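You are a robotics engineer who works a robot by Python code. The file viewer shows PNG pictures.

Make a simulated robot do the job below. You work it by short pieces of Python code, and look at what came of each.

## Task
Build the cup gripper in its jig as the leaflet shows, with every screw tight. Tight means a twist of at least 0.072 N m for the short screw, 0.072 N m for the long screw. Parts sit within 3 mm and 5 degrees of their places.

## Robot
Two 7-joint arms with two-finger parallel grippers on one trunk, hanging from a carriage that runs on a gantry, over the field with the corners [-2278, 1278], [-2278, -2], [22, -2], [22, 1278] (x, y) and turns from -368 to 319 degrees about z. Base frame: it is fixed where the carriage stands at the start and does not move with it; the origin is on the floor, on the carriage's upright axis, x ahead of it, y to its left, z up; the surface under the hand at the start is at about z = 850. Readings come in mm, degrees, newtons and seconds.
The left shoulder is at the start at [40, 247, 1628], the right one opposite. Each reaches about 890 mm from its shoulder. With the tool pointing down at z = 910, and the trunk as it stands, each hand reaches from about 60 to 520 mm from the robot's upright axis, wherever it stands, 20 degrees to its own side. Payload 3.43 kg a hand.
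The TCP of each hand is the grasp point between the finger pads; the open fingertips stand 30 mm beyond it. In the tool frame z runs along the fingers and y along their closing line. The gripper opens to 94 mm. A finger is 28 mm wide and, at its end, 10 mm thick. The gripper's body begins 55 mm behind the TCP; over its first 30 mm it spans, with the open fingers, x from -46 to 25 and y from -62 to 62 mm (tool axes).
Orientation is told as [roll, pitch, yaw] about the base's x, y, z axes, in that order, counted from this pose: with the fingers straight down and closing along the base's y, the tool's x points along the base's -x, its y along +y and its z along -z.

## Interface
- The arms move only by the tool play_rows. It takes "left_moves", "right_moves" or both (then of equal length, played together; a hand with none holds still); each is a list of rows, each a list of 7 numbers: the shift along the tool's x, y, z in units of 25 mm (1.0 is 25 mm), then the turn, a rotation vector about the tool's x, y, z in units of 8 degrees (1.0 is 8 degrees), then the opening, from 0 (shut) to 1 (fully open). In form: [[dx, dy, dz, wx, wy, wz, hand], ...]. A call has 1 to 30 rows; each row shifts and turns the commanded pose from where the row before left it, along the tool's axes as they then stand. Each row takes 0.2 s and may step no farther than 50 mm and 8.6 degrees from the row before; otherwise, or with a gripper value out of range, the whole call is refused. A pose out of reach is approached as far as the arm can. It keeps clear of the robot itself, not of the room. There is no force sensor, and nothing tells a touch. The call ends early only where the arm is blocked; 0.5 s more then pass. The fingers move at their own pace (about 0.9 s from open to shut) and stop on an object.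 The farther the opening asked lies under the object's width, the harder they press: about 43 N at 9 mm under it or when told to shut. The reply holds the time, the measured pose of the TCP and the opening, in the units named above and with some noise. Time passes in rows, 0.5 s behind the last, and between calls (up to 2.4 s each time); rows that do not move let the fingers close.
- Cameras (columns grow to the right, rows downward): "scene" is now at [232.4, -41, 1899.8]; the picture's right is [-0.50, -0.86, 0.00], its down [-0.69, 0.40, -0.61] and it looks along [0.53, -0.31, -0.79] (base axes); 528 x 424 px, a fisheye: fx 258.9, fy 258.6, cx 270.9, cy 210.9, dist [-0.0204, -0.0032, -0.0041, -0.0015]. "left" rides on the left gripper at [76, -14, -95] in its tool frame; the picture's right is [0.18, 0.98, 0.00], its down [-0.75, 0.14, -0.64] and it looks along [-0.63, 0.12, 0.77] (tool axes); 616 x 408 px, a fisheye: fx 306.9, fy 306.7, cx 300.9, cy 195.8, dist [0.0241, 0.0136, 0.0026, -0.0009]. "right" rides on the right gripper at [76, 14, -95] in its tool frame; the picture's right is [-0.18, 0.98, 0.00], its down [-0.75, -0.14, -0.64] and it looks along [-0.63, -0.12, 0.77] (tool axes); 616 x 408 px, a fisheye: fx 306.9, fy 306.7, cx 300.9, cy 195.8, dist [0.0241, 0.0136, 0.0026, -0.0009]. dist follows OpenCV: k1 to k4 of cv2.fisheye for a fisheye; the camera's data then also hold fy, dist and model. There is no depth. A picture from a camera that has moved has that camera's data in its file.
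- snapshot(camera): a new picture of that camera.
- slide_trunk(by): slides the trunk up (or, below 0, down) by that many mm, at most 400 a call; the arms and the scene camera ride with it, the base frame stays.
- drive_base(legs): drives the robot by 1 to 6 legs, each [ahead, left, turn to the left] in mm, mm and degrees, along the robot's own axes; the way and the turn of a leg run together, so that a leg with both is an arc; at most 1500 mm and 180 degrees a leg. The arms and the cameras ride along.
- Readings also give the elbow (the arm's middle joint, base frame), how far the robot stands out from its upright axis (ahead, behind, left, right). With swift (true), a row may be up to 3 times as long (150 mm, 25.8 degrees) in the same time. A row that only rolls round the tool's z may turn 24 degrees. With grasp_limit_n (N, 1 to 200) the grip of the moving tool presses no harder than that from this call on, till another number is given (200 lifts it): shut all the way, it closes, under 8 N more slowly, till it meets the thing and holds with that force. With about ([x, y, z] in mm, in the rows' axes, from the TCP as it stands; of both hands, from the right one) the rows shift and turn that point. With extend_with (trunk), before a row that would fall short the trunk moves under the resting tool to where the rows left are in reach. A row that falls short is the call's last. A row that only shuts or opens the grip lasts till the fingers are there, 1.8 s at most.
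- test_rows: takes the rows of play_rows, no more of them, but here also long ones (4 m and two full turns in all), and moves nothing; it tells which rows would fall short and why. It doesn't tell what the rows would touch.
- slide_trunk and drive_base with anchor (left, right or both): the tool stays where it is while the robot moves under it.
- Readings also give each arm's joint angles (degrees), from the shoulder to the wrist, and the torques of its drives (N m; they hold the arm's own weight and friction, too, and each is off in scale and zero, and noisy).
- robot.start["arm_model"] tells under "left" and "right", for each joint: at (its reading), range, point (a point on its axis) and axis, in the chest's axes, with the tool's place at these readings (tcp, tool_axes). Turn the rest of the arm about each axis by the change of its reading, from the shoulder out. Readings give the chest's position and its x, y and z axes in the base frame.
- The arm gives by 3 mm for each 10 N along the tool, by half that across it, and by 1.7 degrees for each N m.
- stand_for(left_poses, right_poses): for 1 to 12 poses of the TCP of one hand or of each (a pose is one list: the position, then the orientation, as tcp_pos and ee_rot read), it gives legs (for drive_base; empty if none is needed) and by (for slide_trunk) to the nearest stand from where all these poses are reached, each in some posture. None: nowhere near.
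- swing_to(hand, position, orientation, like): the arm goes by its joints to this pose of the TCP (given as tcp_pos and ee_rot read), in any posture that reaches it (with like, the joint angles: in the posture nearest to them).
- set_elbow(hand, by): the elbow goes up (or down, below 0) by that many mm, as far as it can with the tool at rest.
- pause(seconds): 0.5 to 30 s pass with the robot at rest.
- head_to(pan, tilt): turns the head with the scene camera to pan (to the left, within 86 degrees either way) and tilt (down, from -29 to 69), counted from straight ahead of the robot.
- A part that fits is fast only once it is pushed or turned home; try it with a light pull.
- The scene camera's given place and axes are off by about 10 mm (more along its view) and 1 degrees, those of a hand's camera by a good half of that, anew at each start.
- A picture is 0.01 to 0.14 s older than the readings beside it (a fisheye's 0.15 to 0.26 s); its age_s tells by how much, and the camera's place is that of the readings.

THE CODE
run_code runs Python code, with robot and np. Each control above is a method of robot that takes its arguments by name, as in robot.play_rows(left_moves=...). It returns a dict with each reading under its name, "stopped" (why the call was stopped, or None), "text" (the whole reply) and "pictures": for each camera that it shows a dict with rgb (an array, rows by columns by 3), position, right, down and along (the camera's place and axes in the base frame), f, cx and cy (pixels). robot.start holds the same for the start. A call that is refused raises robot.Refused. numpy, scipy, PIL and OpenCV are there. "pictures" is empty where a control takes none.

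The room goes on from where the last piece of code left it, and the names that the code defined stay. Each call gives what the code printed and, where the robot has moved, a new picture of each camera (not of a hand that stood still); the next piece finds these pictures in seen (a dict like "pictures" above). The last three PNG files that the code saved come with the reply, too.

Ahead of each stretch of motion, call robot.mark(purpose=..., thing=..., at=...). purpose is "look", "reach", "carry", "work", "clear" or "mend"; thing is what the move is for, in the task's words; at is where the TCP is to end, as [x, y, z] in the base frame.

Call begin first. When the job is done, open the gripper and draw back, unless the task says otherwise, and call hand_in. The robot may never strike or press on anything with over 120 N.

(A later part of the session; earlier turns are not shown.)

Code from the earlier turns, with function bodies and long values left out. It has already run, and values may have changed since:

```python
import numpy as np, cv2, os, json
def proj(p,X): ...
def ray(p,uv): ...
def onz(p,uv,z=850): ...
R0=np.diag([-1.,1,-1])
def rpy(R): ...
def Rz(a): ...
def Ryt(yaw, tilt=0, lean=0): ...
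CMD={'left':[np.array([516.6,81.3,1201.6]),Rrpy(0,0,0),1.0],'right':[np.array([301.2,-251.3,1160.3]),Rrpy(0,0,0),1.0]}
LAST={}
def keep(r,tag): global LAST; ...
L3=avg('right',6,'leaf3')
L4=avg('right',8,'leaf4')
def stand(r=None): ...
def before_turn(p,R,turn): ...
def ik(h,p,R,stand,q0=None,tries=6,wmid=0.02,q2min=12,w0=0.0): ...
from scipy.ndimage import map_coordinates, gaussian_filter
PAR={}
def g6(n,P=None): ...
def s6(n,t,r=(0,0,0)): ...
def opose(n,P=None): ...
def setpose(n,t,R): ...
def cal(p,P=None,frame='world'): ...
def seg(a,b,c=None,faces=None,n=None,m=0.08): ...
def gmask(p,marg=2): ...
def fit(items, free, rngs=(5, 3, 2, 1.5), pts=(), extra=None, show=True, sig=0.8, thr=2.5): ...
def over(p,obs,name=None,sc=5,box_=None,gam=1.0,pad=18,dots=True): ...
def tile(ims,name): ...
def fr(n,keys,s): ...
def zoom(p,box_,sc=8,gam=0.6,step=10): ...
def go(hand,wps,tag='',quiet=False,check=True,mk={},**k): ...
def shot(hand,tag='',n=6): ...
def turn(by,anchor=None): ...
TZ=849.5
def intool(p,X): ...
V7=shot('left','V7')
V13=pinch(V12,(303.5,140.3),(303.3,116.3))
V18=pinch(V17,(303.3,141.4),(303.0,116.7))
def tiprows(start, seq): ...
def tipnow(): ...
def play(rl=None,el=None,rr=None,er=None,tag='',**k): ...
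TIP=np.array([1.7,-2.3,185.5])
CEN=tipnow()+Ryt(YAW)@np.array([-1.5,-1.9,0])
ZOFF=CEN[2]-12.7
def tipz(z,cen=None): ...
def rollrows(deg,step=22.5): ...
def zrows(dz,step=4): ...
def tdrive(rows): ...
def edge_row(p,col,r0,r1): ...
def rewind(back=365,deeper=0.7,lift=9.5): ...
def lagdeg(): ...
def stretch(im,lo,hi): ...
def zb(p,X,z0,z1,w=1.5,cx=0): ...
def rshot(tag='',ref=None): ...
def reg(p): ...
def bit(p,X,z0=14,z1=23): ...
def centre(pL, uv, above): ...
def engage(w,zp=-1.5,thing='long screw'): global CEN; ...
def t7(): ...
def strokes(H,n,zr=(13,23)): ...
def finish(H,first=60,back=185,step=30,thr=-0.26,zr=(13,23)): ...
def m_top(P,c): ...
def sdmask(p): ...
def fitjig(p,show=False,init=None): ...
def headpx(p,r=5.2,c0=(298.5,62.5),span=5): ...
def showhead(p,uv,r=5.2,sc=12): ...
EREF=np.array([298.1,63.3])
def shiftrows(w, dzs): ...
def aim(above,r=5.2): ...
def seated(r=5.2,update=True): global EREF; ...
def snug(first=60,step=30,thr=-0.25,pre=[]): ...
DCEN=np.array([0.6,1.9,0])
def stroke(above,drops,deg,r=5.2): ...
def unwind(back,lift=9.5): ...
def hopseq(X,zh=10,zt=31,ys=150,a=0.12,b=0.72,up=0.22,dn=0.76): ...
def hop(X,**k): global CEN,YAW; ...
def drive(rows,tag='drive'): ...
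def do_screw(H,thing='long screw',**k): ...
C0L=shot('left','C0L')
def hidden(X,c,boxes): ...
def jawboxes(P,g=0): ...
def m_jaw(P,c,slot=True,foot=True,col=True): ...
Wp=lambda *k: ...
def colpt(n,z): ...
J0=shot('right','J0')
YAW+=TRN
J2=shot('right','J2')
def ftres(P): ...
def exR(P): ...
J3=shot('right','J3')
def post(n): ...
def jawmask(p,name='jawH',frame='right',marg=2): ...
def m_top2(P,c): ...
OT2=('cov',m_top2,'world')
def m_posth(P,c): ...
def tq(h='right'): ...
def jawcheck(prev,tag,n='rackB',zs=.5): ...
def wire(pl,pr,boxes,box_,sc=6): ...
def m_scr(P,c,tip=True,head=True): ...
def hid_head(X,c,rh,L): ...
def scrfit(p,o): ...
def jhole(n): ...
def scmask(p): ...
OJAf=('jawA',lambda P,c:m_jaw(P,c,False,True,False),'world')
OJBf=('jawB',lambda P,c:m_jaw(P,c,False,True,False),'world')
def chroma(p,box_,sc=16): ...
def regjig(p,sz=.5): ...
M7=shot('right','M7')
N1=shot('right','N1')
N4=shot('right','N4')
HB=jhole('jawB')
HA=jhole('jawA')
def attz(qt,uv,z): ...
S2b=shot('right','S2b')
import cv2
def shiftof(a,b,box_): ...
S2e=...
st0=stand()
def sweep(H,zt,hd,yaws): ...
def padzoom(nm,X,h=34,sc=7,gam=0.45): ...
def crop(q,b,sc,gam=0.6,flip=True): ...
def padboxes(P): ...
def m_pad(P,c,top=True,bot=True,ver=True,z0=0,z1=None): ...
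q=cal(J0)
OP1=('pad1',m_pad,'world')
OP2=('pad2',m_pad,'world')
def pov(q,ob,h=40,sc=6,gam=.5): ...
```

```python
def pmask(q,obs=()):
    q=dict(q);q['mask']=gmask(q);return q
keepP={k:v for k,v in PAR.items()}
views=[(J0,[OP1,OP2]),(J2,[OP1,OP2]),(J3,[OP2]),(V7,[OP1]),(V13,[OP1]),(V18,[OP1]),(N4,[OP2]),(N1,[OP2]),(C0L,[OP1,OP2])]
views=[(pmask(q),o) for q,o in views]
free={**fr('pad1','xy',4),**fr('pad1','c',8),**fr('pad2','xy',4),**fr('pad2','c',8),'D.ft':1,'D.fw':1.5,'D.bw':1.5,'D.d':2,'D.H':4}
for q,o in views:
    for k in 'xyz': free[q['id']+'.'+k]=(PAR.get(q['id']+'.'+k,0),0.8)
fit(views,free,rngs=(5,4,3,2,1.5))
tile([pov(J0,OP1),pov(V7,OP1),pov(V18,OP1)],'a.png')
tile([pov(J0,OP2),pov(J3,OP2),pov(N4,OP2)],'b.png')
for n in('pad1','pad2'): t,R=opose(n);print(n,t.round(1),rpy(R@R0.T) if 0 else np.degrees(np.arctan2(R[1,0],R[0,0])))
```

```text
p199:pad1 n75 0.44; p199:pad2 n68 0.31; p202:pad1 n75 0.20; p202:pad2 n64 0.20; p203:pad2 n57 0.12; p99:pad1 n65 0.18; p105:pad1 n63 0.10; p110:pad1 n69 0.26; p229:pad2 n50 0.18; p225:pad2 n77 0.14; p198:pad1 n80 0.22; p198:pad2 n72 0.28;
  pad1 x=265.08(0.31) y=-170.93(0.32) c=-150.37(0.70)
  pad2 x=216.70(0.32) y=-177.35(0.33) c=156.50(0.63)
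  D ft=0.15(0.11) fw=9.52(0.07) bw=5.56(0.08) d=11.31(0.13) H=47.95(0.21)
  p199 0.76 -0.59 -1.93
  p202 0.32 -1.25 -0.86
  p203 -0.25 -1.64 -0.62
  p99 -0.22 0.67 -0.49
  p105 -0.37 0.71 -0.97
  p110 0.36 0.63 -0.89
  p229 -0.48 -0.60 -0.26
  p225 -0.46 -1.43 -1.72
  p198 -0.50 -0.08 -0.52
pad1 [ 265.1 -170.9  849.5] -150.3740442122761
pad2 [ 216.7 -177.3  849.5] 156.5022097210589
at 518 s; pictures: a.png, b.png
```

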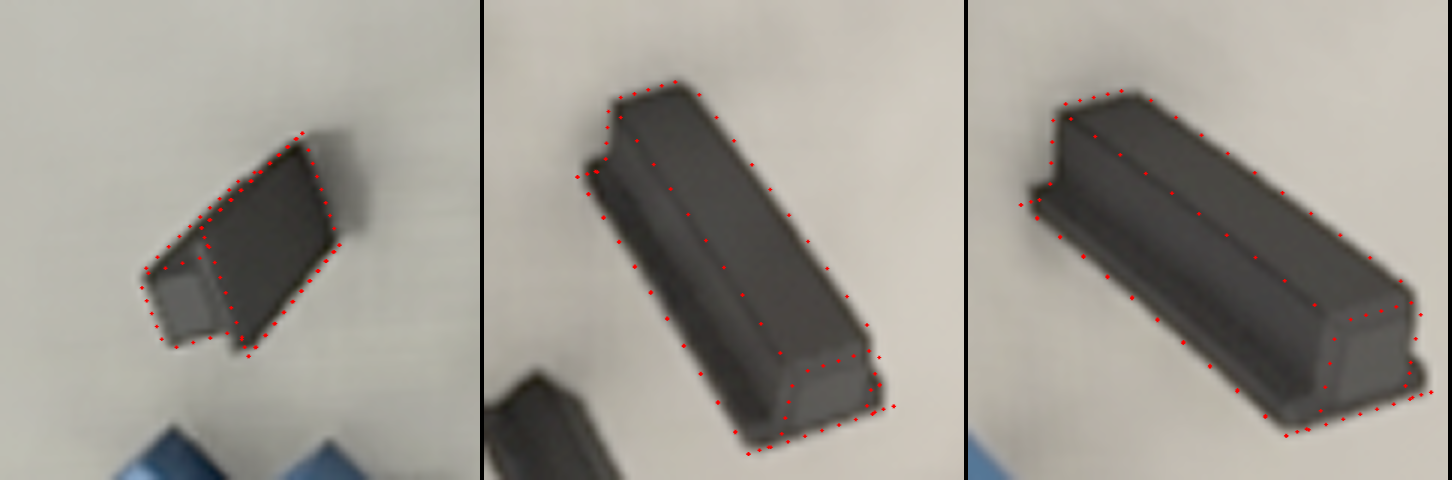

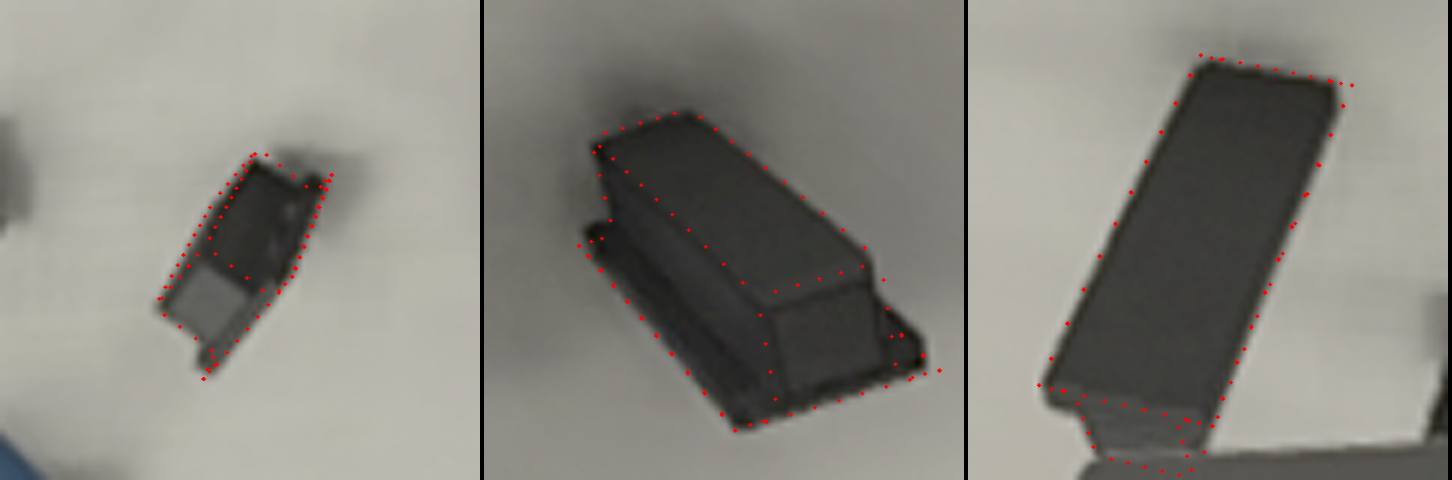

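```python
PAR.update({'D.ft':3.,'D.fw':8.8,'D.bw':5.4,'D.d':11.,'D.H':47.5,'D.ct':0.8,'D.cb':0.8})
def m_pad(P,c,top=True,bot=True,ver=True,z0=2,z1=None,inner=False):
    D=lambda k:P['D.'+k];ft,fw,bw,d,H=[D(k) for k in 'ft fw bw d H'.split()];E=[]
    L=np.array([(0,-fw),(0,fw),(-ft,fw),(-ft,bw),(-d,bw),(-d,-bw),(-ft,-bw),(-ft,-fw)]);N=np.array([(1,0),(0,1),(-1,0),(0,1),(-1,0),(0,-1),(-1,0),(0,-1)],float)
    face=[(c[:2]-L[i])@N[i]>0 for i in range(8)]
    def add(e,v): E.append((e[0],e[1],e[2]&v))
    for i,n in enumerate((7,2,2,4,5,4,2,2)):
        a,b=L[i],L[(i+1)%8];m=.2 if n>2 else .4
        if top: k=N[i]*D('ct');add(seg((*(a-k),H),(*(b-k),H),n=n,m=m),(not face[i]) or inner)
        if bot: k=N[i]*D('cb')*0;add(seg((*(a-k),D('cb')),(*(b-k),D('cb')),n=n,m=m),face[i])
        if ver and i not in(3,6): add(seg((*a,z0),(*a,z1 or H-2),n=10,m=.05),(face[i]!=face[i-1]) or inner)
    B=padboxes(P);out=[]
    for X,T,v in E:
        v=v&~hidden(X,c,B)
        if not inner:   # the ray must go on to the background
            far=X+(X-c)*0.6;v=v&~hidden(X+(X-c)*0.012,c*0+far.mean(0),B)
        out.append((X,T,v))
    return out
OP1=('pad1',m_pad,'world');OP2=('pad2',m_pad,'world')
views=[(J0,[OP1,OP2]),(J2,[OP1,OP2]),(J3,[OP2]),(V7,[OP1]),(V13,[OP1]),(V18,[OP1]),(N4,[OP2]),(N1,[OP2]),(C0L,[OP1,OP2])]
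for q,o in views:
    for k in 'xyz': PAR[q['id']+'.'+k]=keepP.get(q['id']+'.'+k,0)
views=[(pmask(q),o) for q,o in views]
free={**fr('pad1','xy',4),**fr('pad1','c',8),**fr('pad2','xy',4),**fr('pad2','c',8),'D.ft':1,'D.fw':1.5,'D.bw':1.5,'D.d':2,'D.H':4,'D.ct':1,'D.cb':.5}
for q,o in views:
    for k in 'xyz': free[q['id']+'.'+k]=(PAR.get(q['id']+'.'+k,0),0.8)
fit(views,free,rngs=(4,3,2,1.5))
tile([pov(J0,OP1),pov(V7,OP1),pov(V18,OP1)],'a.png')
tile([pov(J0,OP2),pov(J3,OP2),pov(N1,OP2)],'b.png')
```

```text
p199:pad1 n41 0.06; p199:pad2 n40 0.07; p202:pad1 n39 0.08; p202:pad2 n42 0.08; p203:pad2 n42 0.12; p99:pad1 n43 0.14; p105:pad1 n44 0.06; p110:pad1 n45 0.06; p229:pad2 n33 0.11; p225:pad2 n43 0.07; p198:pad1 n44 0.13; p198:pad2 n44 0.19;
  pad1 x=264.68(0.31) y=-171.28(0.34) c=-149.96(0.81)
  pad2 x=216.30(0.33) y=-176.95(0.33) c=158.47(0.69)
  D ft=3.30(0.20) fw=8.98(0.07) bw=5.64(0.08) d=11.91(0.15) H=49.09(0.45) ct=1.00(0.28) cb=1.04(0.35)
  p199 0.77 -0.84 -1.62
  p202 -0.04 -1.10 -1.37
  p203 -0.39 -1.47 -0.73
  p99 -0.28 0.15 0.03
  p105 -0.42 0.28 -0.51
  p110 0.33 0.37 -0.48
  p229 -0.08 -0.21 -0.04
  p225 -0.06 -0.91 -1.54
  p198 -0.70 0.06 -0.46
at 518 s; pictures: a.png, b.png
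```

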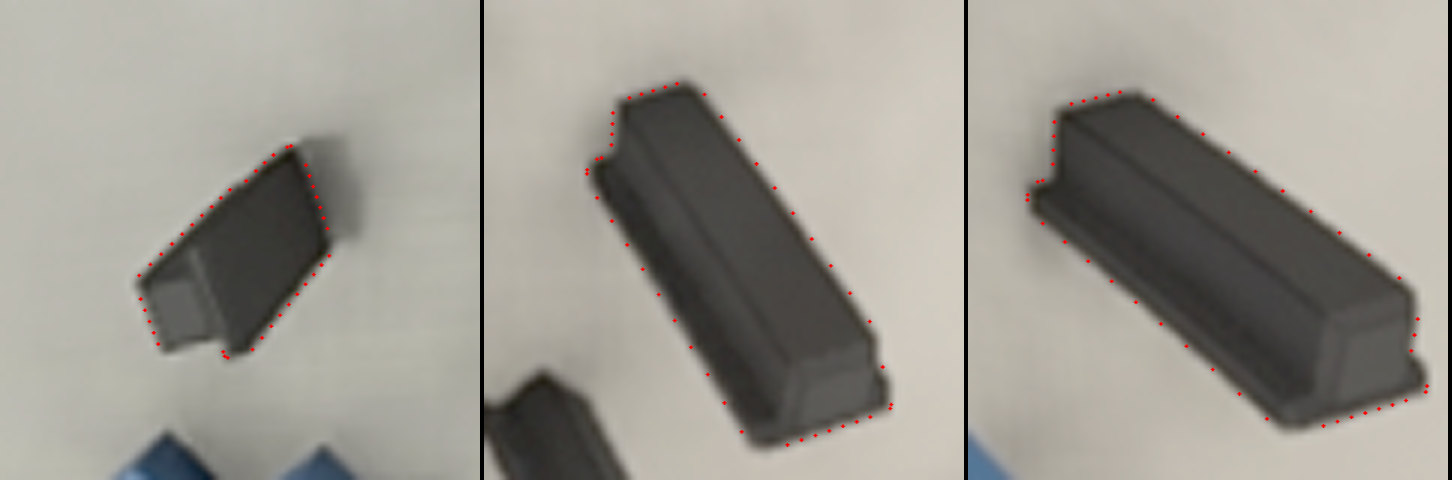

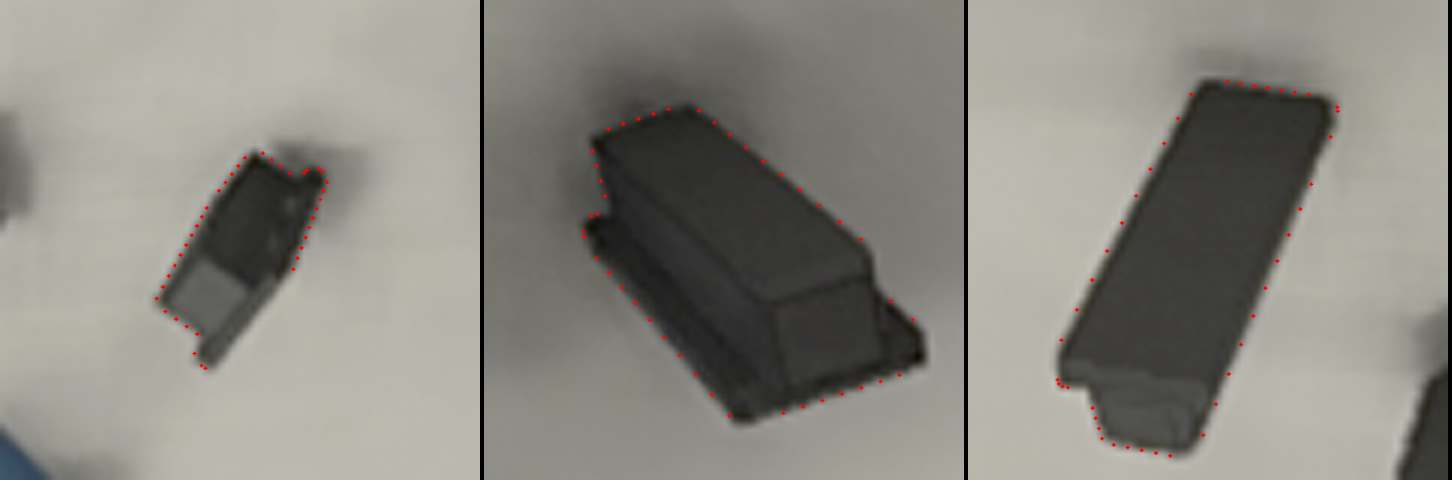

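```python
print(opose('pad1')[0],opose('pad2')[0])
for hd in (0,-15,-20):
    st=(st0[0],st0[1],hd,1627.)
    for nm,X,yw in (('A',(550,-104,1055),90.5),('A',(550,-104,1105),90.5),('B',(451,-103,1055),90.5),('B',(451,-103,1105),90.5),('p1',(270,-168,919),-60),('p2',(222,-179,919),68.5),('p2',(222,-179,975),68.5)):
        q,e,m,el=ik('right',X,Ryt(yw),st,q0=[25,15,-60,70,-30,-60,0 if yw>0 else 140],tries=1,q2min=12,wmid=0.01,w0=0.002)
        print(hd,nm,X,q.round().astype(int).tolist(),round(e,1),el.round())
# head heights
def headtop(q,H,uv):
    qc=cal(q);d=ray(qc,uv);o=qc['position'];s=((np.array(H[:2])-o[:2])@d[:2])/(d[:2]@d[:2]);X=o+s*d;return X
p=S2e;s6(p['id'],*g6(S2b['id']));regjig(p)
print(headtop(p,HB,(298.5,138.6)),headtop(p,HB,(298.7,140.7)),intool(p,HB))
print(headtop(M7,HA,(300.5,137.2)),headtop(M7,HA,(300.7,139.5)))
tile([over(p,[OJBf,OT2],sc=7,box_=(240,55,340,175),gam=0.6),over(M7,[OJAf,OT2],sc=7,box_=(250,55,350,175),gam=0.6)],'a.png')
```

```text
[ 264.68305372 -171.27965044  849.5       ] [ 216.29744781 -176.95363253  849.5       ]
0 A (550, -104, 1055) [44, 7, -51, 43, -66, -49, 7] 0.0 [ 312. -265. 1397.]
0 A (550, -104, 1105) [53, 12, -68, 53, -75, -35, 28] 0.0 [ 339. -290. 1435.]
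0 B (451, -103, 1055) [31, 16, -51, 71, -76, -55, 26] 0.0 [ 251. -318. 1354.]
0 B (451, -103, 1105) [51, 23, -79, 81, -77, -34, 51] 0.0 [ 317. -351. 1428.]
0 p1 (270, -168, 919) [6, 30, -58, 81, -35, -52, 150] 0.0 [ 108. -394. 1324.]
0 p2 (222, -179, 919) [6, 36, -69, 87, -30, -50, 27] 0.0 [ 106. -422. 1339.]
0 p2 (222, -179, 975) [5, 40, -63, 99, -41, -56, 36] 0.0 [  98. -444. 1353.]
-15 A (550, -104, 1055) [51, 4, -79, 51, -54, -31, 13] 46.0 [ 259. -311. 1419.]
-15 A (550, -104, 1105) [58, 4, -83, 55, -63, -27, 24] 36.6 [ 280. -316. 1451.]
-15 B (451, -103, 1055) [49, 4, -81, 58, -67, -36, 27] 5.5 [ 249. -308. 1407.]
-15 B (451, -103, 1105) [59, 4, -91, 66, -73, -26, 42] 0.0 [ 281. -318. 1453.]
-15 p1 (270, -168, 919) [11, 20, -59, 73, -36, -56, 135] 0.0 [  48. -353. 1308.]
-15 p2 (222, -179, 919) [9, 26, -64, 80, -34, -55, 11] 0.0 [  23. -383. 1316.]
-15 p2 (222, -179, 975) [8, 29, -60, 92, -48, -61, 22] 0.0 [  15. -400. 1324.]
-20 A (550, -104, 1055) [50, 4, -80, 55, -49, -32, 10] 65.6 [ 225. -328. 1412.]
-20 A (550, -104, 1105) [56, 4, -83, 59, -57, -28, 20] 56.5 [ 246. -335. 1442.]
-20 B (451, -103, 1055) [47, 4, -81, 62, -63, -38, 22] 22.8 [ 216. -325. 1400.]
-20 B (451, -103, 1105) [55, 4, -85, 67, -71, -32, 34] 16.7 [ 240. -333. 1433.]
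-20 p1 (270, -168, 919) [12, 16, -60, 69, -36, -57, 130] 0.0 [  33. -338. 1305.]
-20 p2 (222, -179, 919) [12, 23, -67, 77, -35, -55, 9] 0.0 [  11. -371. 1313.]
-20 p2 (222, -179, 975) [10, 26, -61, 89, -49, -61, 20] 0.0 [  -0. -386. 1319.]
p234:cov n22 1.09; p234:jawA n28 1.16; p234:jawB n64 0.56;
  p234 -2.04 -1.01 0.04 0.08 0.16 -2.29
[475.84388371 -88.26905121 963.0670787 ] [475.86635558 -88.14986283 965.4038068 ] [ 0.70603944 -0.6685161  54.28303991]
[ 525.36189774 -118.86467232  961.85400494] [ 525.38119115 -118.75839823  964.44890071]
at 518 s; pictures: a.png
```

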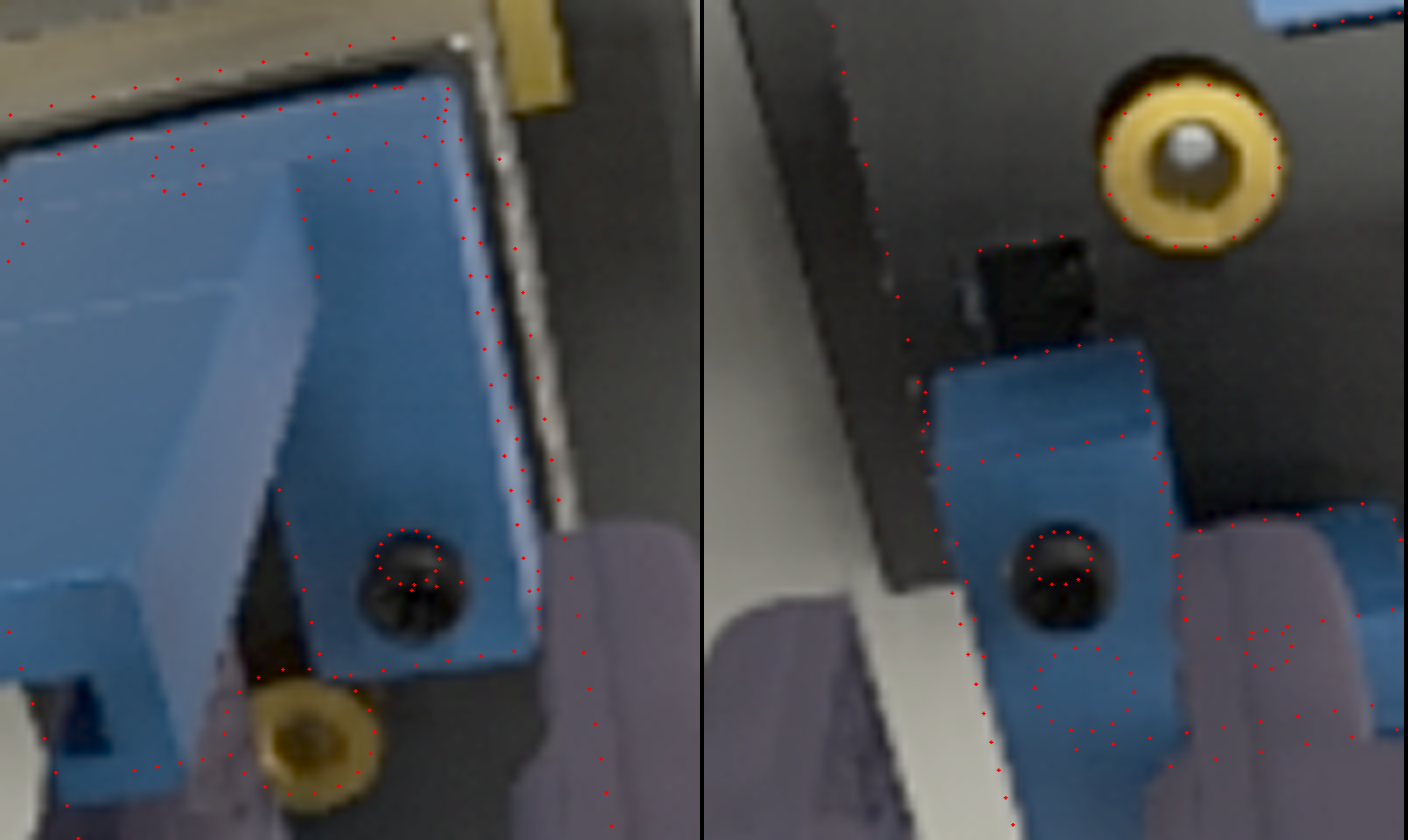

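```python
def padgrasp(n,psi,depth=9.):
    t,R=opose(n);c=t+R@np.array([-PAR['D.d']/2,0,PAR['D.H']-depth]);Q=Ryt(psi)
    return c-Q@np.array([1.5,0,29.7]),Q
G2,Q2=padgrasp('pad2',68.5);print(G2)
robot.mark(purpose='clear',thing='short screw',at=[float(G2[0]),float(G2[1]),float(G2[2]+40)])
go('right',[((478,-96,1075),None,.25),((385,-135,1070),Ryt(22),.3),(G2+[0,0,40],Q2,.3)],mk=dict(settle=1))
D0=shot('right','D0')
```

```text
[ 222.38867685 -177.74404196  919.28746214]
right t 521.1 pos [222.9, -176.7, 960.6] rot [-0.1, -0.3, 68.5] gap 28.5 | off [0.5 1.  1.3] [ 0.2 -0.2 -0. ] q [30, 40, -98, 96, -36, -46, 56] chest 1626.4
at 521 s; pictures: scene, right
```

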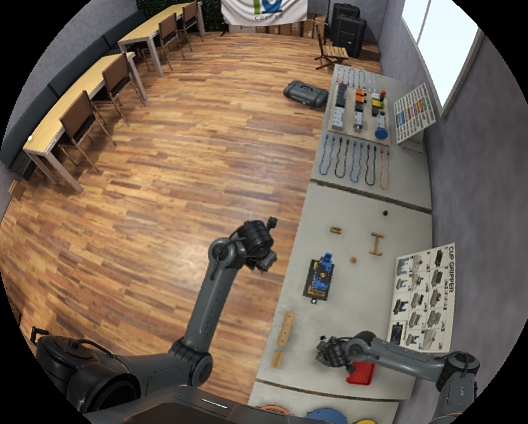

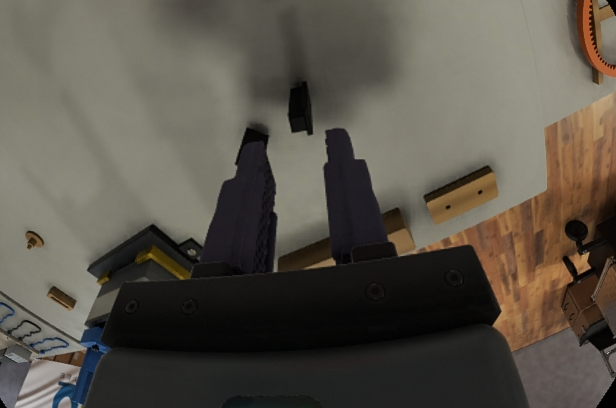

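```python
def trystroke(H,ys,ye,zt=40,zw=29):
    P0=tipnow();C=np.array([H[0],H[1],ZOFF])+DCEN
    n=10;seq=[(P0+(C+[0,0,zt]-P0)*(i+1)/n,Ryt(YAW+(ys-YAW)*(i+1)/n)) for i in range(n)]
    m=18;seq+=[(C+[0,0,zw],Ryt(ys+(ye-ys)*i/m)) for i in range(m+1)]
    rl,el=tiprows(CMD['left'],seq);return robot.test_rows(left_moves=rl)['text']
for nm,H in (('A',HA),('B',HB)):
    for ys,ye in ((135,-235),(120,-245),(100,-245)):
        try: print(nm,ys,ye,trystroke(H,ys,ye))
        except Exception as e: print(nm,ys,ye,e)
```

```text
A 135 -235 left hand would fall short: row 6, 7, 8, 9, 10, 11, 12, 13, 14, 15, 16, 17, 18, 19, 20, 21, 22, 23, 24, 25, 26, 27, 28, 29 (row 6: the arm would meet the robot's body; short by 4.0 mm and 6.0 degrees; another posture of the arm reaches the last pose; with extend_with the robot looks for a place from which the rows are in reach)
A 120 -245 left hand would fall short: row 6, 7, 8, 9, 10, 11, 12, 13, 14, 15, 16, 17, 18, 19, 20, 21, 22, 23, 24, 25, 26, 27, 28, 29 (row 6: the arm would meet the robot's body; short by 5.0 mm and 7.0 degrees; the last pose is in reach with the trunk moved by -50.0 mm; with extend_with the robot looks for a place from which the rows are in reach)
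A 100 -245 left hand would fall short: row 6, 7, 8, 9, 10, 11, 12, 13, 14, 15, 16, 17, 18, 19, 20, 21, 22, 23, 24, 25, 26, 27, 28, 29 (row 6: the arm would meet the robot's body; short by 5.0 mm and 7.0 degrees; the last pose is in reach with the trunk moved by -50.0 mm; with extend_with the robot looks for a place from which the rows are in reach)
B 135 -235 left hand would fall short: row 5, 6, 7, 8, 9, 10, 11, 12, 13, 14, 15, 16, 17, 18, 19, 20, 21, 22, 23, 24, 25, 26, 27, 28, 29 (row 5: the arm would meet the robot's body; short by 3.0 mm and 6.0 degrees; another posture of the arm reaches the last pose; with extend_with the robot looks for a place from which the rows are in reach)
B 120 -245 left hand would fall short: row 6, 7, 8, 9, 10, 11, 12, 13, 14, 15, 16, 17, 18, 19, 20, 21, 22, 23, 24, 25, 26, 27, 28, 29 (row 6: the arm would meet the robot's body; short by 18.0 mm and 29.0 degrees; another posture of the arm reaches the last pose; with extend_with the robot looks for a place from which the rows are in reach)
B 100 -245 left hand would fall short: row 6, 7, 8, 9, 10, 11, 12, 13, 14, 15, 16, 17, 18, 19, 20, 21, 22, 23, 24, 25, 26, 27, 28, 29 (row 6: the arm would meet the robot's body; short by 12.0 mm and 19.0 degrees; another posture of the arm reaches the last pose; with extend_with the robot looks for a place from which the rows are in reach)
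at 521 s; pictures: scene
```

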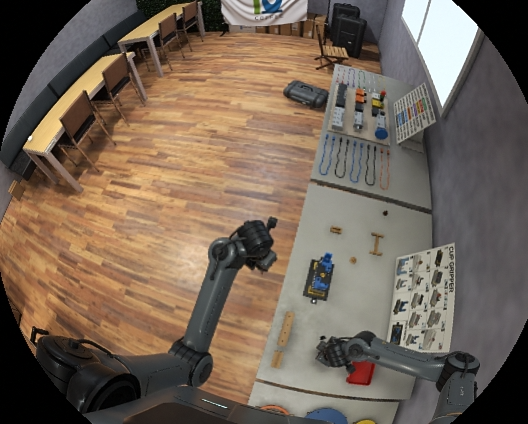

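```python
h0=stand()[2]
Xn,_=before_turn(CMD['left'][0],CMD['left'][1],23)
print('left TCP after turn',Xn)
robot.mark(purpose='carry',thing='screwdriver',at=[float(HB[0]),float(HB[1]),1153.])
r=turn(-23.3)
YAW+=stand()[2]-h0
print(YAW,rpy(CMD['left'][1]),tipnow(),CMD['right'][0])
for nm,H in (('A',HA),('B',HB)):
    for ys,ye in ((130,-235),(110,-250)):
        try: print(nm,ys,ye,trystroke(H,ys,ye,zt=37,zw=27))
        except Exception as e: print(nm,ys,ye,e)
```

```text
left TCP after turn [ 449.02837034  -54.71260813 1151.8       ]
stand [ 2.1800e+01  5.0000e-01 -2.2900e+01  1.6264e+03] None None
-224.7839573788922 [-2.00e-01  1.00e-01  1.35e+02] [451.31519869 -54.94680163 966.9124082 ] [ 136.8 -243.3  959.1]
A 130 -235 left hand would fall short: row 5, 6, 7, 8, 9, 10, 14, 15, 16, 17, 18, 19, 20, 21, 22, 23 (row 5: the arm would meet the robot's body; short by 2.0 mm and 7.0 degrees; another posture of the arm reaches the last pose; with extend_with the robot looks for a place from which the rows are in reach)
A 110 -250 left hand would fall short: row 6, 7, 8, 9, 10, 11, 12, 13, 14, 15, 16, 17, 18 (row 6: the arm would meet the robot's body; short by 7.0 mm and 28.0 degrees; another posture of the arm reaches the last pose; with extend_with the robot looks for a place from which the rows are in reach)
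B 130 -235 left hand would fall short: row 5, 6, 7, 8, 9, 10, 12, 13, 14, 15, 16, 17, 18, 19, 20, 21 (row 5: the arm would meet the robot's body; short by 1.0 mm and 11.0 degrees; another posture of the arm reaches the last pose; with extend_with the robot looks for a place from which the rows are in reach)
B 110 -250 left hand would fall short: row 6, 7, 8, 9, 10, 11, 12, 13, 14, 15, 16, 17, 18, 19 (row 6: the arm would meet the robot's body; short by 3.0 mm and 33.0 degrees; another posture of the arm reaches the last pose; with extend_with the robot looks for a place from which the rows are in reach)
at 523 s; pictures: scene, right, left
```

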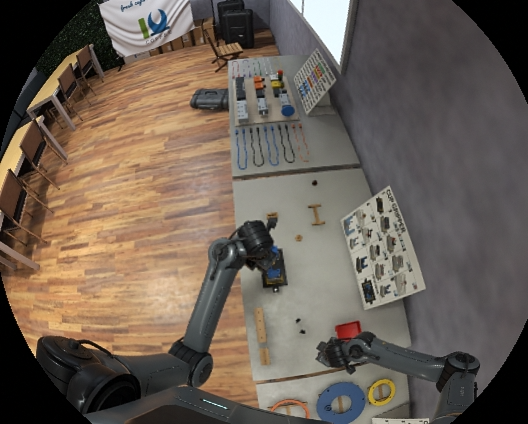

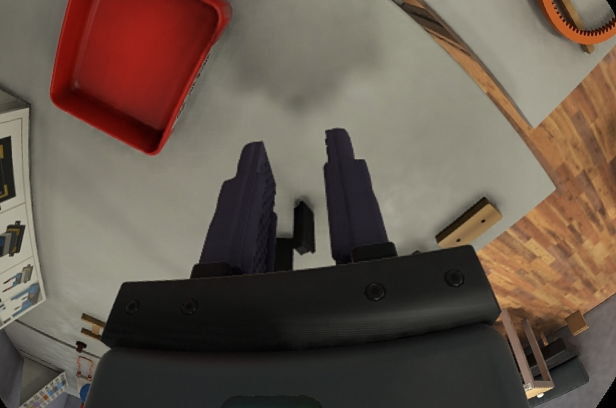

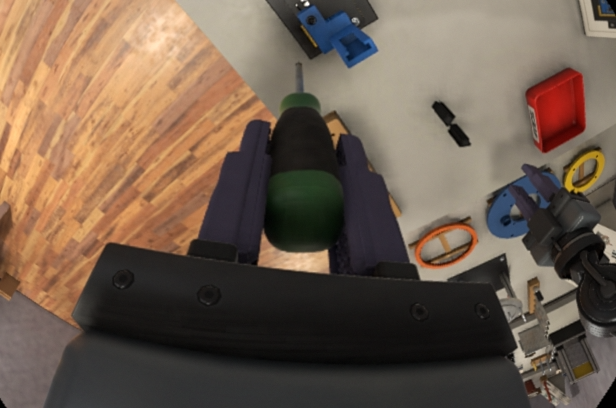

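```python
sm=lambda x:(lambda x:x*x*(3-2*x))(np.clip(x,0,1))
def hop2seq(X,zh,zt,ys=150,a=0.12,b=0.72,lift=()):
    P0=tipnow();z0=P0[2]-ZOFF;C1=np.array([X[0],X[1],0.])+DCEN;y0=YAW
    def at(f,z): return np.array([*(P0[:2]+(C1[:2]-P0[:2])*f),ZOFF+z])
    seq=[(at(0,z0+d),Ryt(y0+2)) for d in lift]
    if lift: y0+=2;z0+=lift[-1]
    n=max(7,int(np.ceil((ys-y0)/23.5+1.2)));wt=np.array([.6]+[1.]*(n-3)+[.8,.4]);cum=np.cumsum(wt)/wt.sum()
    for c in cum:
        z=z0+(zt-z0)*sm(c/.25) if c<.85 else zt+(zh+1-zt)*sm((c-.85)/.15)
        seq.append((at(sm((c-a)/b),z),Ryt(y0+(ys-y0)*c)))
    seq+=[(at(1,zh),Ryt(ys))]*2
    return seq,at(1,0)
print(LAST['left_joint angles'],LAST['left_elbow'])
for ys in (150,130):
  for a,b in ((.12,.72),(.3,.55),(.5,.4)):
    seq,c_=hop2seq(HB,36.5,40,ys,a,b);rl,el=tiprows(CMD['left'],seq)
    print(ys,a,b,len(rl),robot.test_rows(left_moves=rl)['text'])
print(robot.test_rows(left_moves=rollrows(-375,23.9))['text'])
```

```text
[1.7, -10.9, -3.0, 99.1, -44.9, -105.6, -154.8] [163.9, 135.6, 1296.3]
150 0.12 0.72 20 left hand would fall short: row 8, 9, 10, 11, 12, 13, 14, 15, 16 (row 8: the arm would meet the robot's body; short by 2.0 mm and 10.0 degrees; another posture of the arm reaches the last pose; with extend_with the robot looks for a place from which the rows are in reach)
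150 0.3 0.55 20 left hand would fall short: row 8, 9, 10, 11, 12, 13, 14, 15, 16 (row 8: the arm would meet the robot's body; short by 2.0 mm and 7.0 degrees; another posture of the arm reaches the last pose; with extend_with the robot looks for a place from which the rows are in reach)
150 0.5 0.4 20 left hand would fall short: row 8, 9, 10, 11, 12, 13, 14, 15, 16 (row 8: the arm would meet the robot's body; short by 0.0 mm and 7.0 degrees; another posture of the arm reaches the last pose; with extend_with the robot looks for a place from which the rows are in reach)
130 0.12 0.72 19 left hand would fall short: row 8, 9, 10, 11, 12, 13, 14, 15, 16 (row 8: the arm would meet the robot's body; short by 2.0 mm and 7.0 degrees; another posture of the arm reaches the last pose; with extend_with the robot looks for a place from which the rows are in reach)
130 0.3 0.55 19 left hand would fall short: row 8, 9, 10, 11, 12, 13, 14, 15, 16 (row 8: the arm would meet the robot's body; short by 2.0 mm and 7.0 degrees; another posture of the arm reaches the last pose; with extend_with the robot looks for a place from which the rows are in reach)
130 0.5 0.4 19 left hand would fall short: row 8, 9, 10, 11, 12, 13, 14, 15, 16 (row 8: the arm would meet the robot's body; short by 0.0 mm and 7.0 degrees; another posture of the arm reaches the last pose; with extend_with the robot looks for a place from which the rows are in reach)
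left hand would fall short: row 8, 9, 10, 11, 12, 13, 14, 15 (row 8: the arm would meet the robot's body; short by 0.0 mm and 24.0 degrees; another posture of the arm reaches the last pose; with extend_with the robot looks for a place from which the rows are in reach)
at 523 s; pictures: scene
```

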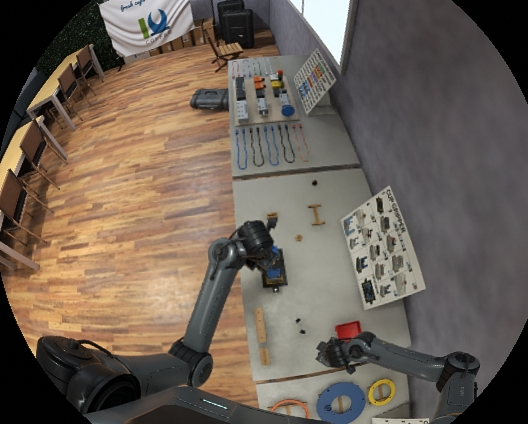

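```python
def probe(X,z,ys=140,show=True):
    P0=tipnow();C=np.array([X[0],X[1],ZOFF+z])+DCEN
    seq=[(P0+(C-P0)*(i+1)/4,Ryt(YAW)) for i in range(4)]
    n=int(np.ceil((ys-YAW)/23.9));seq+=[(C,Ryt(YAW+(ys-YAW)*(i+1)/n)) for i in range(n)]
    rl,el=tiprows(CMD['left'],seq);t=robot.test_rows(left_moves=rl)['text']
    return 'OK' if 'every row is in reach' in t else t[28:140]
for nm,H in (('A',HA),('B',HB),('B+20',HB+[20,0,0]),('B+40',HB+[40,0,0]),('B+60',HB+[60,0,0]),('A+20',HA+[20,0,0]),('A+40',HA+[40,0,0]),('A+60',HA+[60,0,0])):
    for z in (10,20,28,34,40):
        print(nm,z,probe(H,z))
```

```text
A 10 OK
A 20 OK
A 28 OK
A 34 OK
A 40 row 13, 14, 15, 16, 17, 18, 19, 20 (row 13: the arm would meet the robot's body; short by 1.0 mm and 16.0 degree
B 10 OK
B 20 row 12 (row 12: the arm would meet the robot's body; short by 0.0 mm and 4.0 degrees; another posture of the arm
B 28 row 12, 13, 14, 15, 16, 17, 18, 19, 20 (row 12: the arm would meet the robot's body; short by 0.0 mm and 8.0 deg
B 34 row 12, 13, 14, 15, 16, 17, 18, 19, 20 (row 12: the arm would meet the robot's body; short by 1.0 mm and 12.0 de
B 40 row 12, 13, 14, 15, 16, 17, 18, 19 (row 12: the arm would meet the robot's body; short by 1.0 mm and 19.0 degree
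B+20 10 OK
B+20 20 OK
B+20 28 row 12, 13, 14, 15, 16, 17, 18, 19, 20 (row 12: the arm would meet the robot's body; short by 0.0 mm and 6.0 deg
B+20 34 row 12, 13, 14, 15, 16, 17, 18, 19, 20 (row 12: the arm would meet the robot's body; short by 1.0 mm and 11.0 de
B+20 40 row 12, 13, 14, 15, 16, 17, 18, 19 (row 12: the arm would meet the robot's body; short by 1.0 mm and 15.0 degree
B+40 10 OK
B+40 20 OK
B+40 28 row 13 (row 13: the arm would meet the robot's body; short by 1.0 mm and 19.0 degrees; another posture of the ar
B+40 34 row 12, 13, 14, 15, 16, 17, 18, 19, 20 (row 12: the arm would meet the robot's body; short by 0.0 mm and 4.0 deg
B+40 40 row 12, 13, 14, 15, 16, 17, 18, 19, 20 (row 12: the arm would meet the robot's body; short by 0.0 mm and 8.0 deg
B+60 10 OK
B+60 20 OK
B+60 28 OK
B+60 34 row 13, 14, 15, 16, 17, 18, 19, 20 (row 13: the arm would meet the robot's body; short by 0.0 mm and 10.0 degree
B+60 40 row 13, 14, 15, 16, 17, 18, 19, 20 (row 13: the arm would meet the robot's body; short by 1.0 mm and 22.0 degree
A+20 10 OK
A+20 20 OK
A+20 28 OK
A+20 34 OK
A+20 40 OK
A+40 10 OK
A+40 20 OK
A+40 28 OK
A+40 34 OK
A+40 40 OK
A+60 10 OK
A+60 20 OK
A+60 28 OK
A+60 34 OK
A+60 40 OK
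at 523 s; pictures: scene
```

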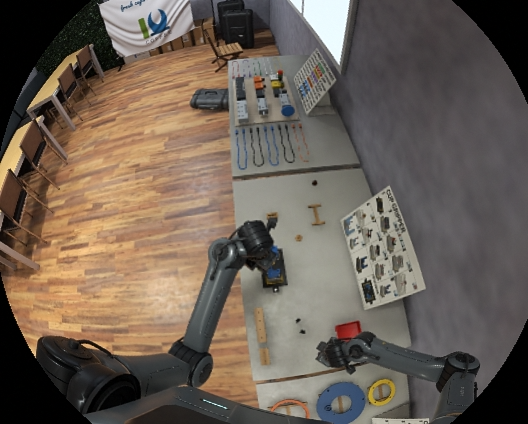

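```python
def probe2(X,z,ys=140,ye=-245):
    P0=tipnow();C=np.array([X[0],X[1],ZOFF+z])+DCEN
    seq=[(P0+(C-P0)*(i+1)/2,Ryt(YAW)) for i in range(2)]
    n=14;seq+=[(C,Ryt(YAW+(ys-YAW)*(i+1)/n)) for i in range(n)]
    n=14;seq+=[(C-[0,0,10],Ryt(ys+(ye-ys)*(i+1)/n)) for i in range(n)]
    rl,el=tiprows(CMD['left'],seq);t=robot.test_rows(left_moves=rl)['text']
    return 'OK' if 'every row is in reach' in t else t[28:150]
for d in (60,70,80,90,100,110):
    print(d,'B',[probe(HB+[d,0,0],z)[:8] for z in (32,35,38,41)],'A',[probe(HA+[d,0,0],z,ys=150)[:60] for z in (24,38)],probe2(HA+[d,0,0],34,110,-245),probe2(HB+[d,0,0],35,110,-245))
```

```text
60 B ['OK', 'row 13, ', 'row 13, ', 'row 13, '] A ['OK', 'OK'] OK row 10, 11, 12, 13, 14, 15, 16, 17, 18, 19, 20, 21 (row 10: the arm would meet the robot's body; short by 0.0 mm and 4.0 d
70 B ['OK', 'OK', 'row 13, ', 'row 13, '] A ['OK', 'OK'] OK OK
80 B ['OK', 'OK', 'OK', 'row 13, '] A ['OK', 'OK'] OK OK
90 B ['OK', 'OK', 'OK', 'OK'] A ['OK', 'OK'] OK OK
100 B ['OK', 'OK', 'OK', 'OK'] A ['OK', 'OK'] OK OK
110 B ['OK', 'OK', 'OK', 'OK'] A ['OK', 'OK'] OK OK
at 523 s; pictures: scene
```

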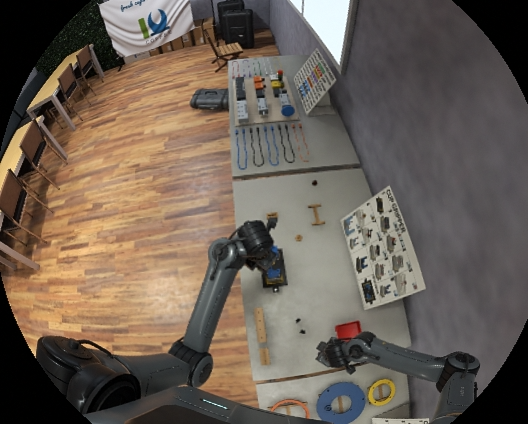

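```python
def legto(dw,turn_=0):
    h=stand()[2];v=Rz(-h)@np.array([dw[0],dw[1],0.]);return [float(v[0]),float(v[1]),float(turn_)]
r=robot.drive_base(legs=[legto((-90,2))],anchor='both');keep(r,'drive')
print(r['text'])
print(CMD['left'][0],CMD['right'][0])
```

```text
time_s: 525.3
left_tcp_pos: [447.7, -55.1, 1152.4]
left_ee_rot: [-0.2, 0.1, 135.1]
left_finger_gap: 30.5
left_joint angles: [15.4, -8.1, 1.8, 83.7, -43.8, -102.1, -158.4]
left_joint torques: [15.65, -3.71, -2.44, 8.93, 0.12, 0.01, -0.05]
left_elbow: [154.9, 125.7, 1312.3]
right_tcp_pos: [136.7, -243.0, 958.8]
right_ee_rot: [0.2, -0.5, 45.3]
right_finger_gap: 28.5
right_joint angles: [33.7, 31.3, -90.8, 84.2, -46.7, -41.3, 57.7]
right_joint torques: [12.08, 1.67, 5.55, 4.34, -0.07, 0.0, 0.04]
right_elbow: [-31.1, -440.3, 1373.9]
trunk travel left (down, up): [-780.0, 1.0]
robot x, y, heading: [-70.4, 1.6, -22.6]
stands out: [601.0, 94.0, 311.0, 466.0]
chest position: [-68.8, 3.7, 1627.0]
chest axes: [[0.921, -0.3895, 0.0001], [0.3895, 0.921, 0.0], [-0.0001, 0.0, 1.0]]
head pan, tilt: [15.0, 61.9]
[ 447.8  -55.6 1152.4] [ 136.8 -243.3  959.1]
at 525 s; pictures: scene
```

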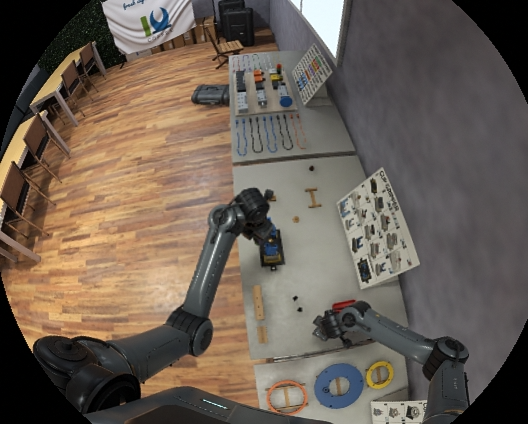

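```python
def hop2(X,zh,zt,ys=150,a=0.12,b=0.72,lift=()):
    global YAW,CEN
    seq,c_=hop2seq(X,zh,zt,ys,a,b,lift);rl,el=tiprows(CMD['left'],seq);t=robot.test_rows(left_moves=rl)['text'];assert 'every row is in reach' in t,t
    assert max(np.linalg.norm(r[3:6]) for r in rl)*8<25.7
    robot.mark(purpose='carry',thing='screwdriver',at=[float(x) for x in el[0]])
    play(rl,el,tag='hop',swift=True);YAW=ys;CEN=c_
hop2(HB,36.5,38,150,0.04,0.36)
U0=shot('left','U0')
tile([zoom(U0,(278,40,320,86),16,0.5,5),zoom(U0,(200,0,400,150),4,0.6,20)],'a.png')
print(tipnow()-[0,0,ZOFF])
```

```text
left t 529.6 pos [475.1, -87.4, 1154.3] rot [0.1, -0.1, 150.1] gap 30.5 | off [1.4 0.5 0.7] [-0.   0.1  0.1] q [29, -5, -28, 65, 71, -100, 129] chest 1626.8
   tau [18.82, -4.88, -0.19, 8.01, 0.09, 0.19, -0.14]
[476.36808149 -86.75750134  36.5       ]
at 530 s; pictures: scene, left, a.png
```

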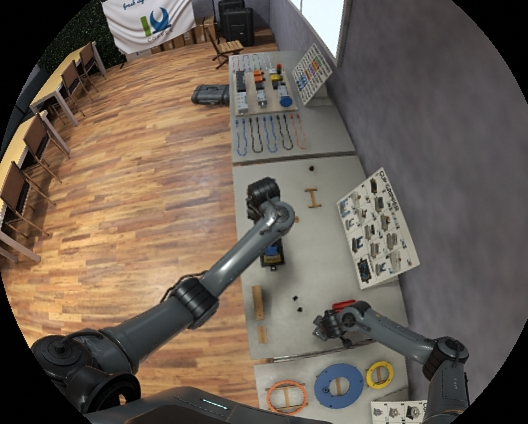

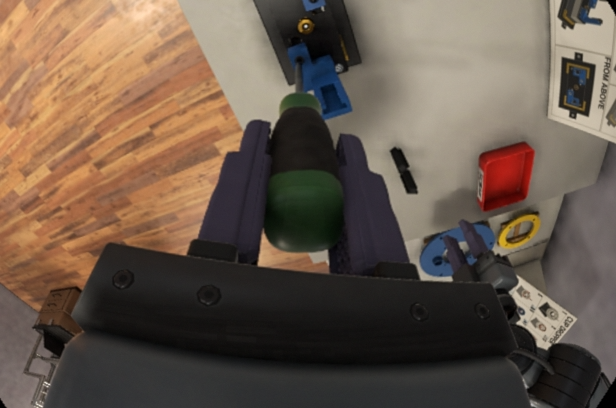

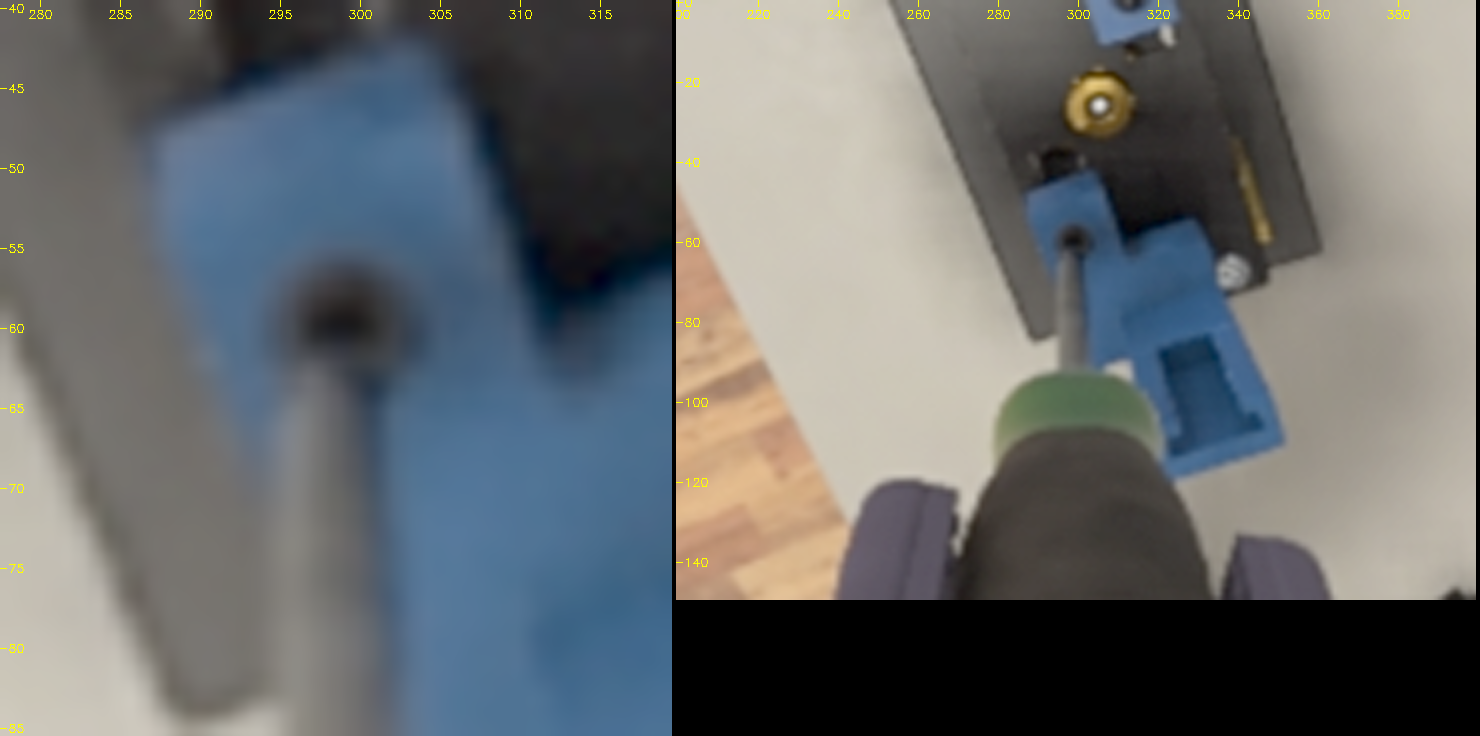

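```python
headpx_long=headpx
def headpx(p,r=4.2,c0=(298.5,62.5),span=4):
    a_=p['rgb'].astype(float);I=np.log(gaussian_filter(a_[...,2],0.4)+10);a=np.radians(np.arange(-220,41,10));C=np.stack([np.cos(a),np.sin(a)],1)
    g=np.arange(-span,span+.01,0.1);U=np.stack(np.meshgrid(g+c0[0],g+c0[1]),-1)[:,:,None,:]
    f=lambda k:map_coordinates(I,[(U+C*k)[...,1],(U+C*k)[...,0]],order=1)
    D=f(r+1.0)-f(r-1.0);S=(np.sign(D)*np.sqrt(np.abs(D))).mean(2);i,j=np.unravel_index(S.argmax(),S.shape);return np.array([g[j]+c0[0],g[i]+c0[1]]),S.max()
for r_ in (3,3.5,4,4.4,4.8,5.2): print(r_,headpx(U0,r_,(298,61)))
uv,_=headpx(U0,4.2,(298,61))
a=U0['rgb'].astype(int)
print(a[54:66,293:306,2]);print(a[54:66,293:306,0])
tile([showhead(U0,uv,4.2,16)],'a.png')
qt=cal(U0,frame='tool');print(proj(qt,TIP-[0,0,2]),proj(qt,TIP-[0,0,5]),proj(qt,TIP+[0,0,4]),EREF)
```

```text
3 (array([299. ,  59.3]), np.float64(0.8794756118589178))
3.5 (array([299.2,  59.6]), np.float64(0.8552290929195806))
4 (array([299.6,  60. ]), np.float64(0.8233484019185329))
4.4 (array([299.3,  60.4]), np.float64(0.7934085827709008))
4.8 (array([299.2,  60.8]), np.float64(0.7612635065636015))
5.2 (array([299.1,  61.1]), np.float64(0.7154151030726752))
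[[82 80 78 75 72 69 67 67 67 67 66 67 68]
 [81 79 74 72 65 60 57 56 59 61 63 63 63]
 [78 74 69 60 48 39 34 36 42 51 56 58 59]
 [77 71 59 45 31 23 18 17 24 35 46 53 54]
 [76 66 50 33 19 13 10  9 15 24 36 47 52]
 [75 60 43 26 12  6  4  5 11 19 30 41 51]
 [73 57 39 25  9  5  4  4  9 19 26 38 52]
 [72 57 41 28 16 13 12 11 14 22 27 39 54]
 [72 62 48 36 32 26 21 18 21 27 35 47 58]
 [75 70 57 48 48 36 24 19 21 33 48 58 63]
 [75 71 62 55 53 43 32 23 24 43 58 67 68]
 [72 71 68 66 57 46 37 30 35 58 69 72 73]]
[[25 24 23 23 24 23 22 22 21 20 18 19 20]
 [25 25 24 27 27 26 25 24 23 22 20 19 20]
 [25 25 28 29 26 22 19 19 22 24 22 20 19]
 [25 28 28 27 22 19 15 13 16 19 21 21 18]
 [27 29 27 24 17 14 11 10 13 16 18 19 18]
 [28 26 25 20 12  7  5  6 11 14 15 16 19]
 [28 25 23 19  8  4  3  4  9 15 13 14 19]
 [28 24 23 21 13 10  8 10 12 16 12 13 19]
 [28 28 27 27 27 21 16 14 16 17 15 16 19]
 [30 32 34 38 43 31 18 11 10 15 20 20 19]
 [32 32 37 44 48 39 26 12  7 16 20 22 20]
 [32 33 43 55 53 43 31 17 12 22 24 22 20]]
[298.38474207  62.67501709] [298.35575481  63.54437601] [298.44110139  60.98754017] [297.98  63.34]
at 530 s; pictures: a.png
```

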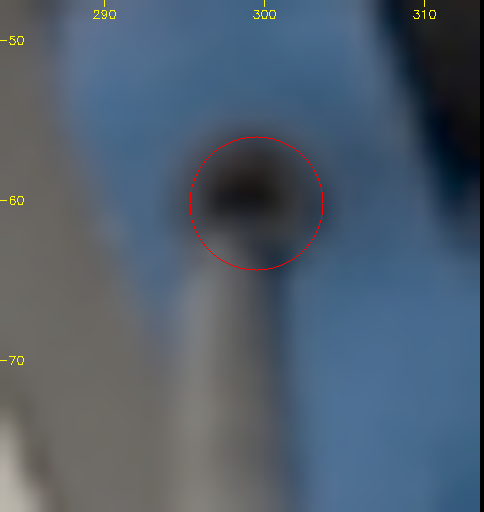

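```python
def headpx(p,r=4.35,c0=(298.5,62.5),span=4):
    r=4.35
    a_=p['rgb'].astype(float);I=gaussian_filter((a_[...,2]-a_[...,0]),0.4);I=np.clip(I/np.percentile(I[50:72,289:309],85),0,1)
    a=np.radians(np.arange(-215,36,10));C=np.stack([np.cos(a),np.sin(a)],1)
    g=np.arange(-span,span+.01,0.1);U=np.stack(np.meshgrid(g+c0[0],g+c0[1]),-1)[:,:,None,:]
    f=lambda k:map_coordinates(I,[(U+C*k)[...,1],(U+C*k)[...,0]],order=1)
    D=f(r+1.2)-f(r-1.2);S=(np.sign(D)*np.sqrt(np.abs(D))).mean(2);i,j=np.unravel_index(S.argmax(),S.shape);return np.array([g[j]+c0[0],g[i]+c0[1]]),S.max()
print(headpx(U0,c0=(298,61)))
EREF_long=EREF.copy()
robot.mark(purpose='work',thing='short screw',at=[float(HB[0]),float(HB[1]),1141.])
w,pa,ua=aim(9)
drive(shiftrows(w,[-1.5,-6,-3.5])+rollrows(92,23))
ok,pb,ub=seated(update=False)
tile([showhead(pa,ua,4.35,16),showhead(pb,ub,4.35,16)],'a.png')
```

```text
(array([298.9,  59.8]), np.float64(0.729927384675394))
  head px [298.9  59.8] 0.74 shift [1.1 0.6]
left t 531.5 pos [477.0, -85.6, 1143.2] rot [0.2, 0.1, 57.8] gap 30.5 | off [ 1.  -0.5  0.6] [ 0.   0.2 -0.2] q [22, -4, -19, 74, 28, -97, 71] chest 1626.8
   tau [15.94, -3.73, -1.02, 8.16, 0.06, 0.45, 0.01]
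   yaw 58.0 tip cmd z 25.5
  engaged px [298.1  62.2] 0.68 True
at 532 s; pictures: scene, left, a.png
```

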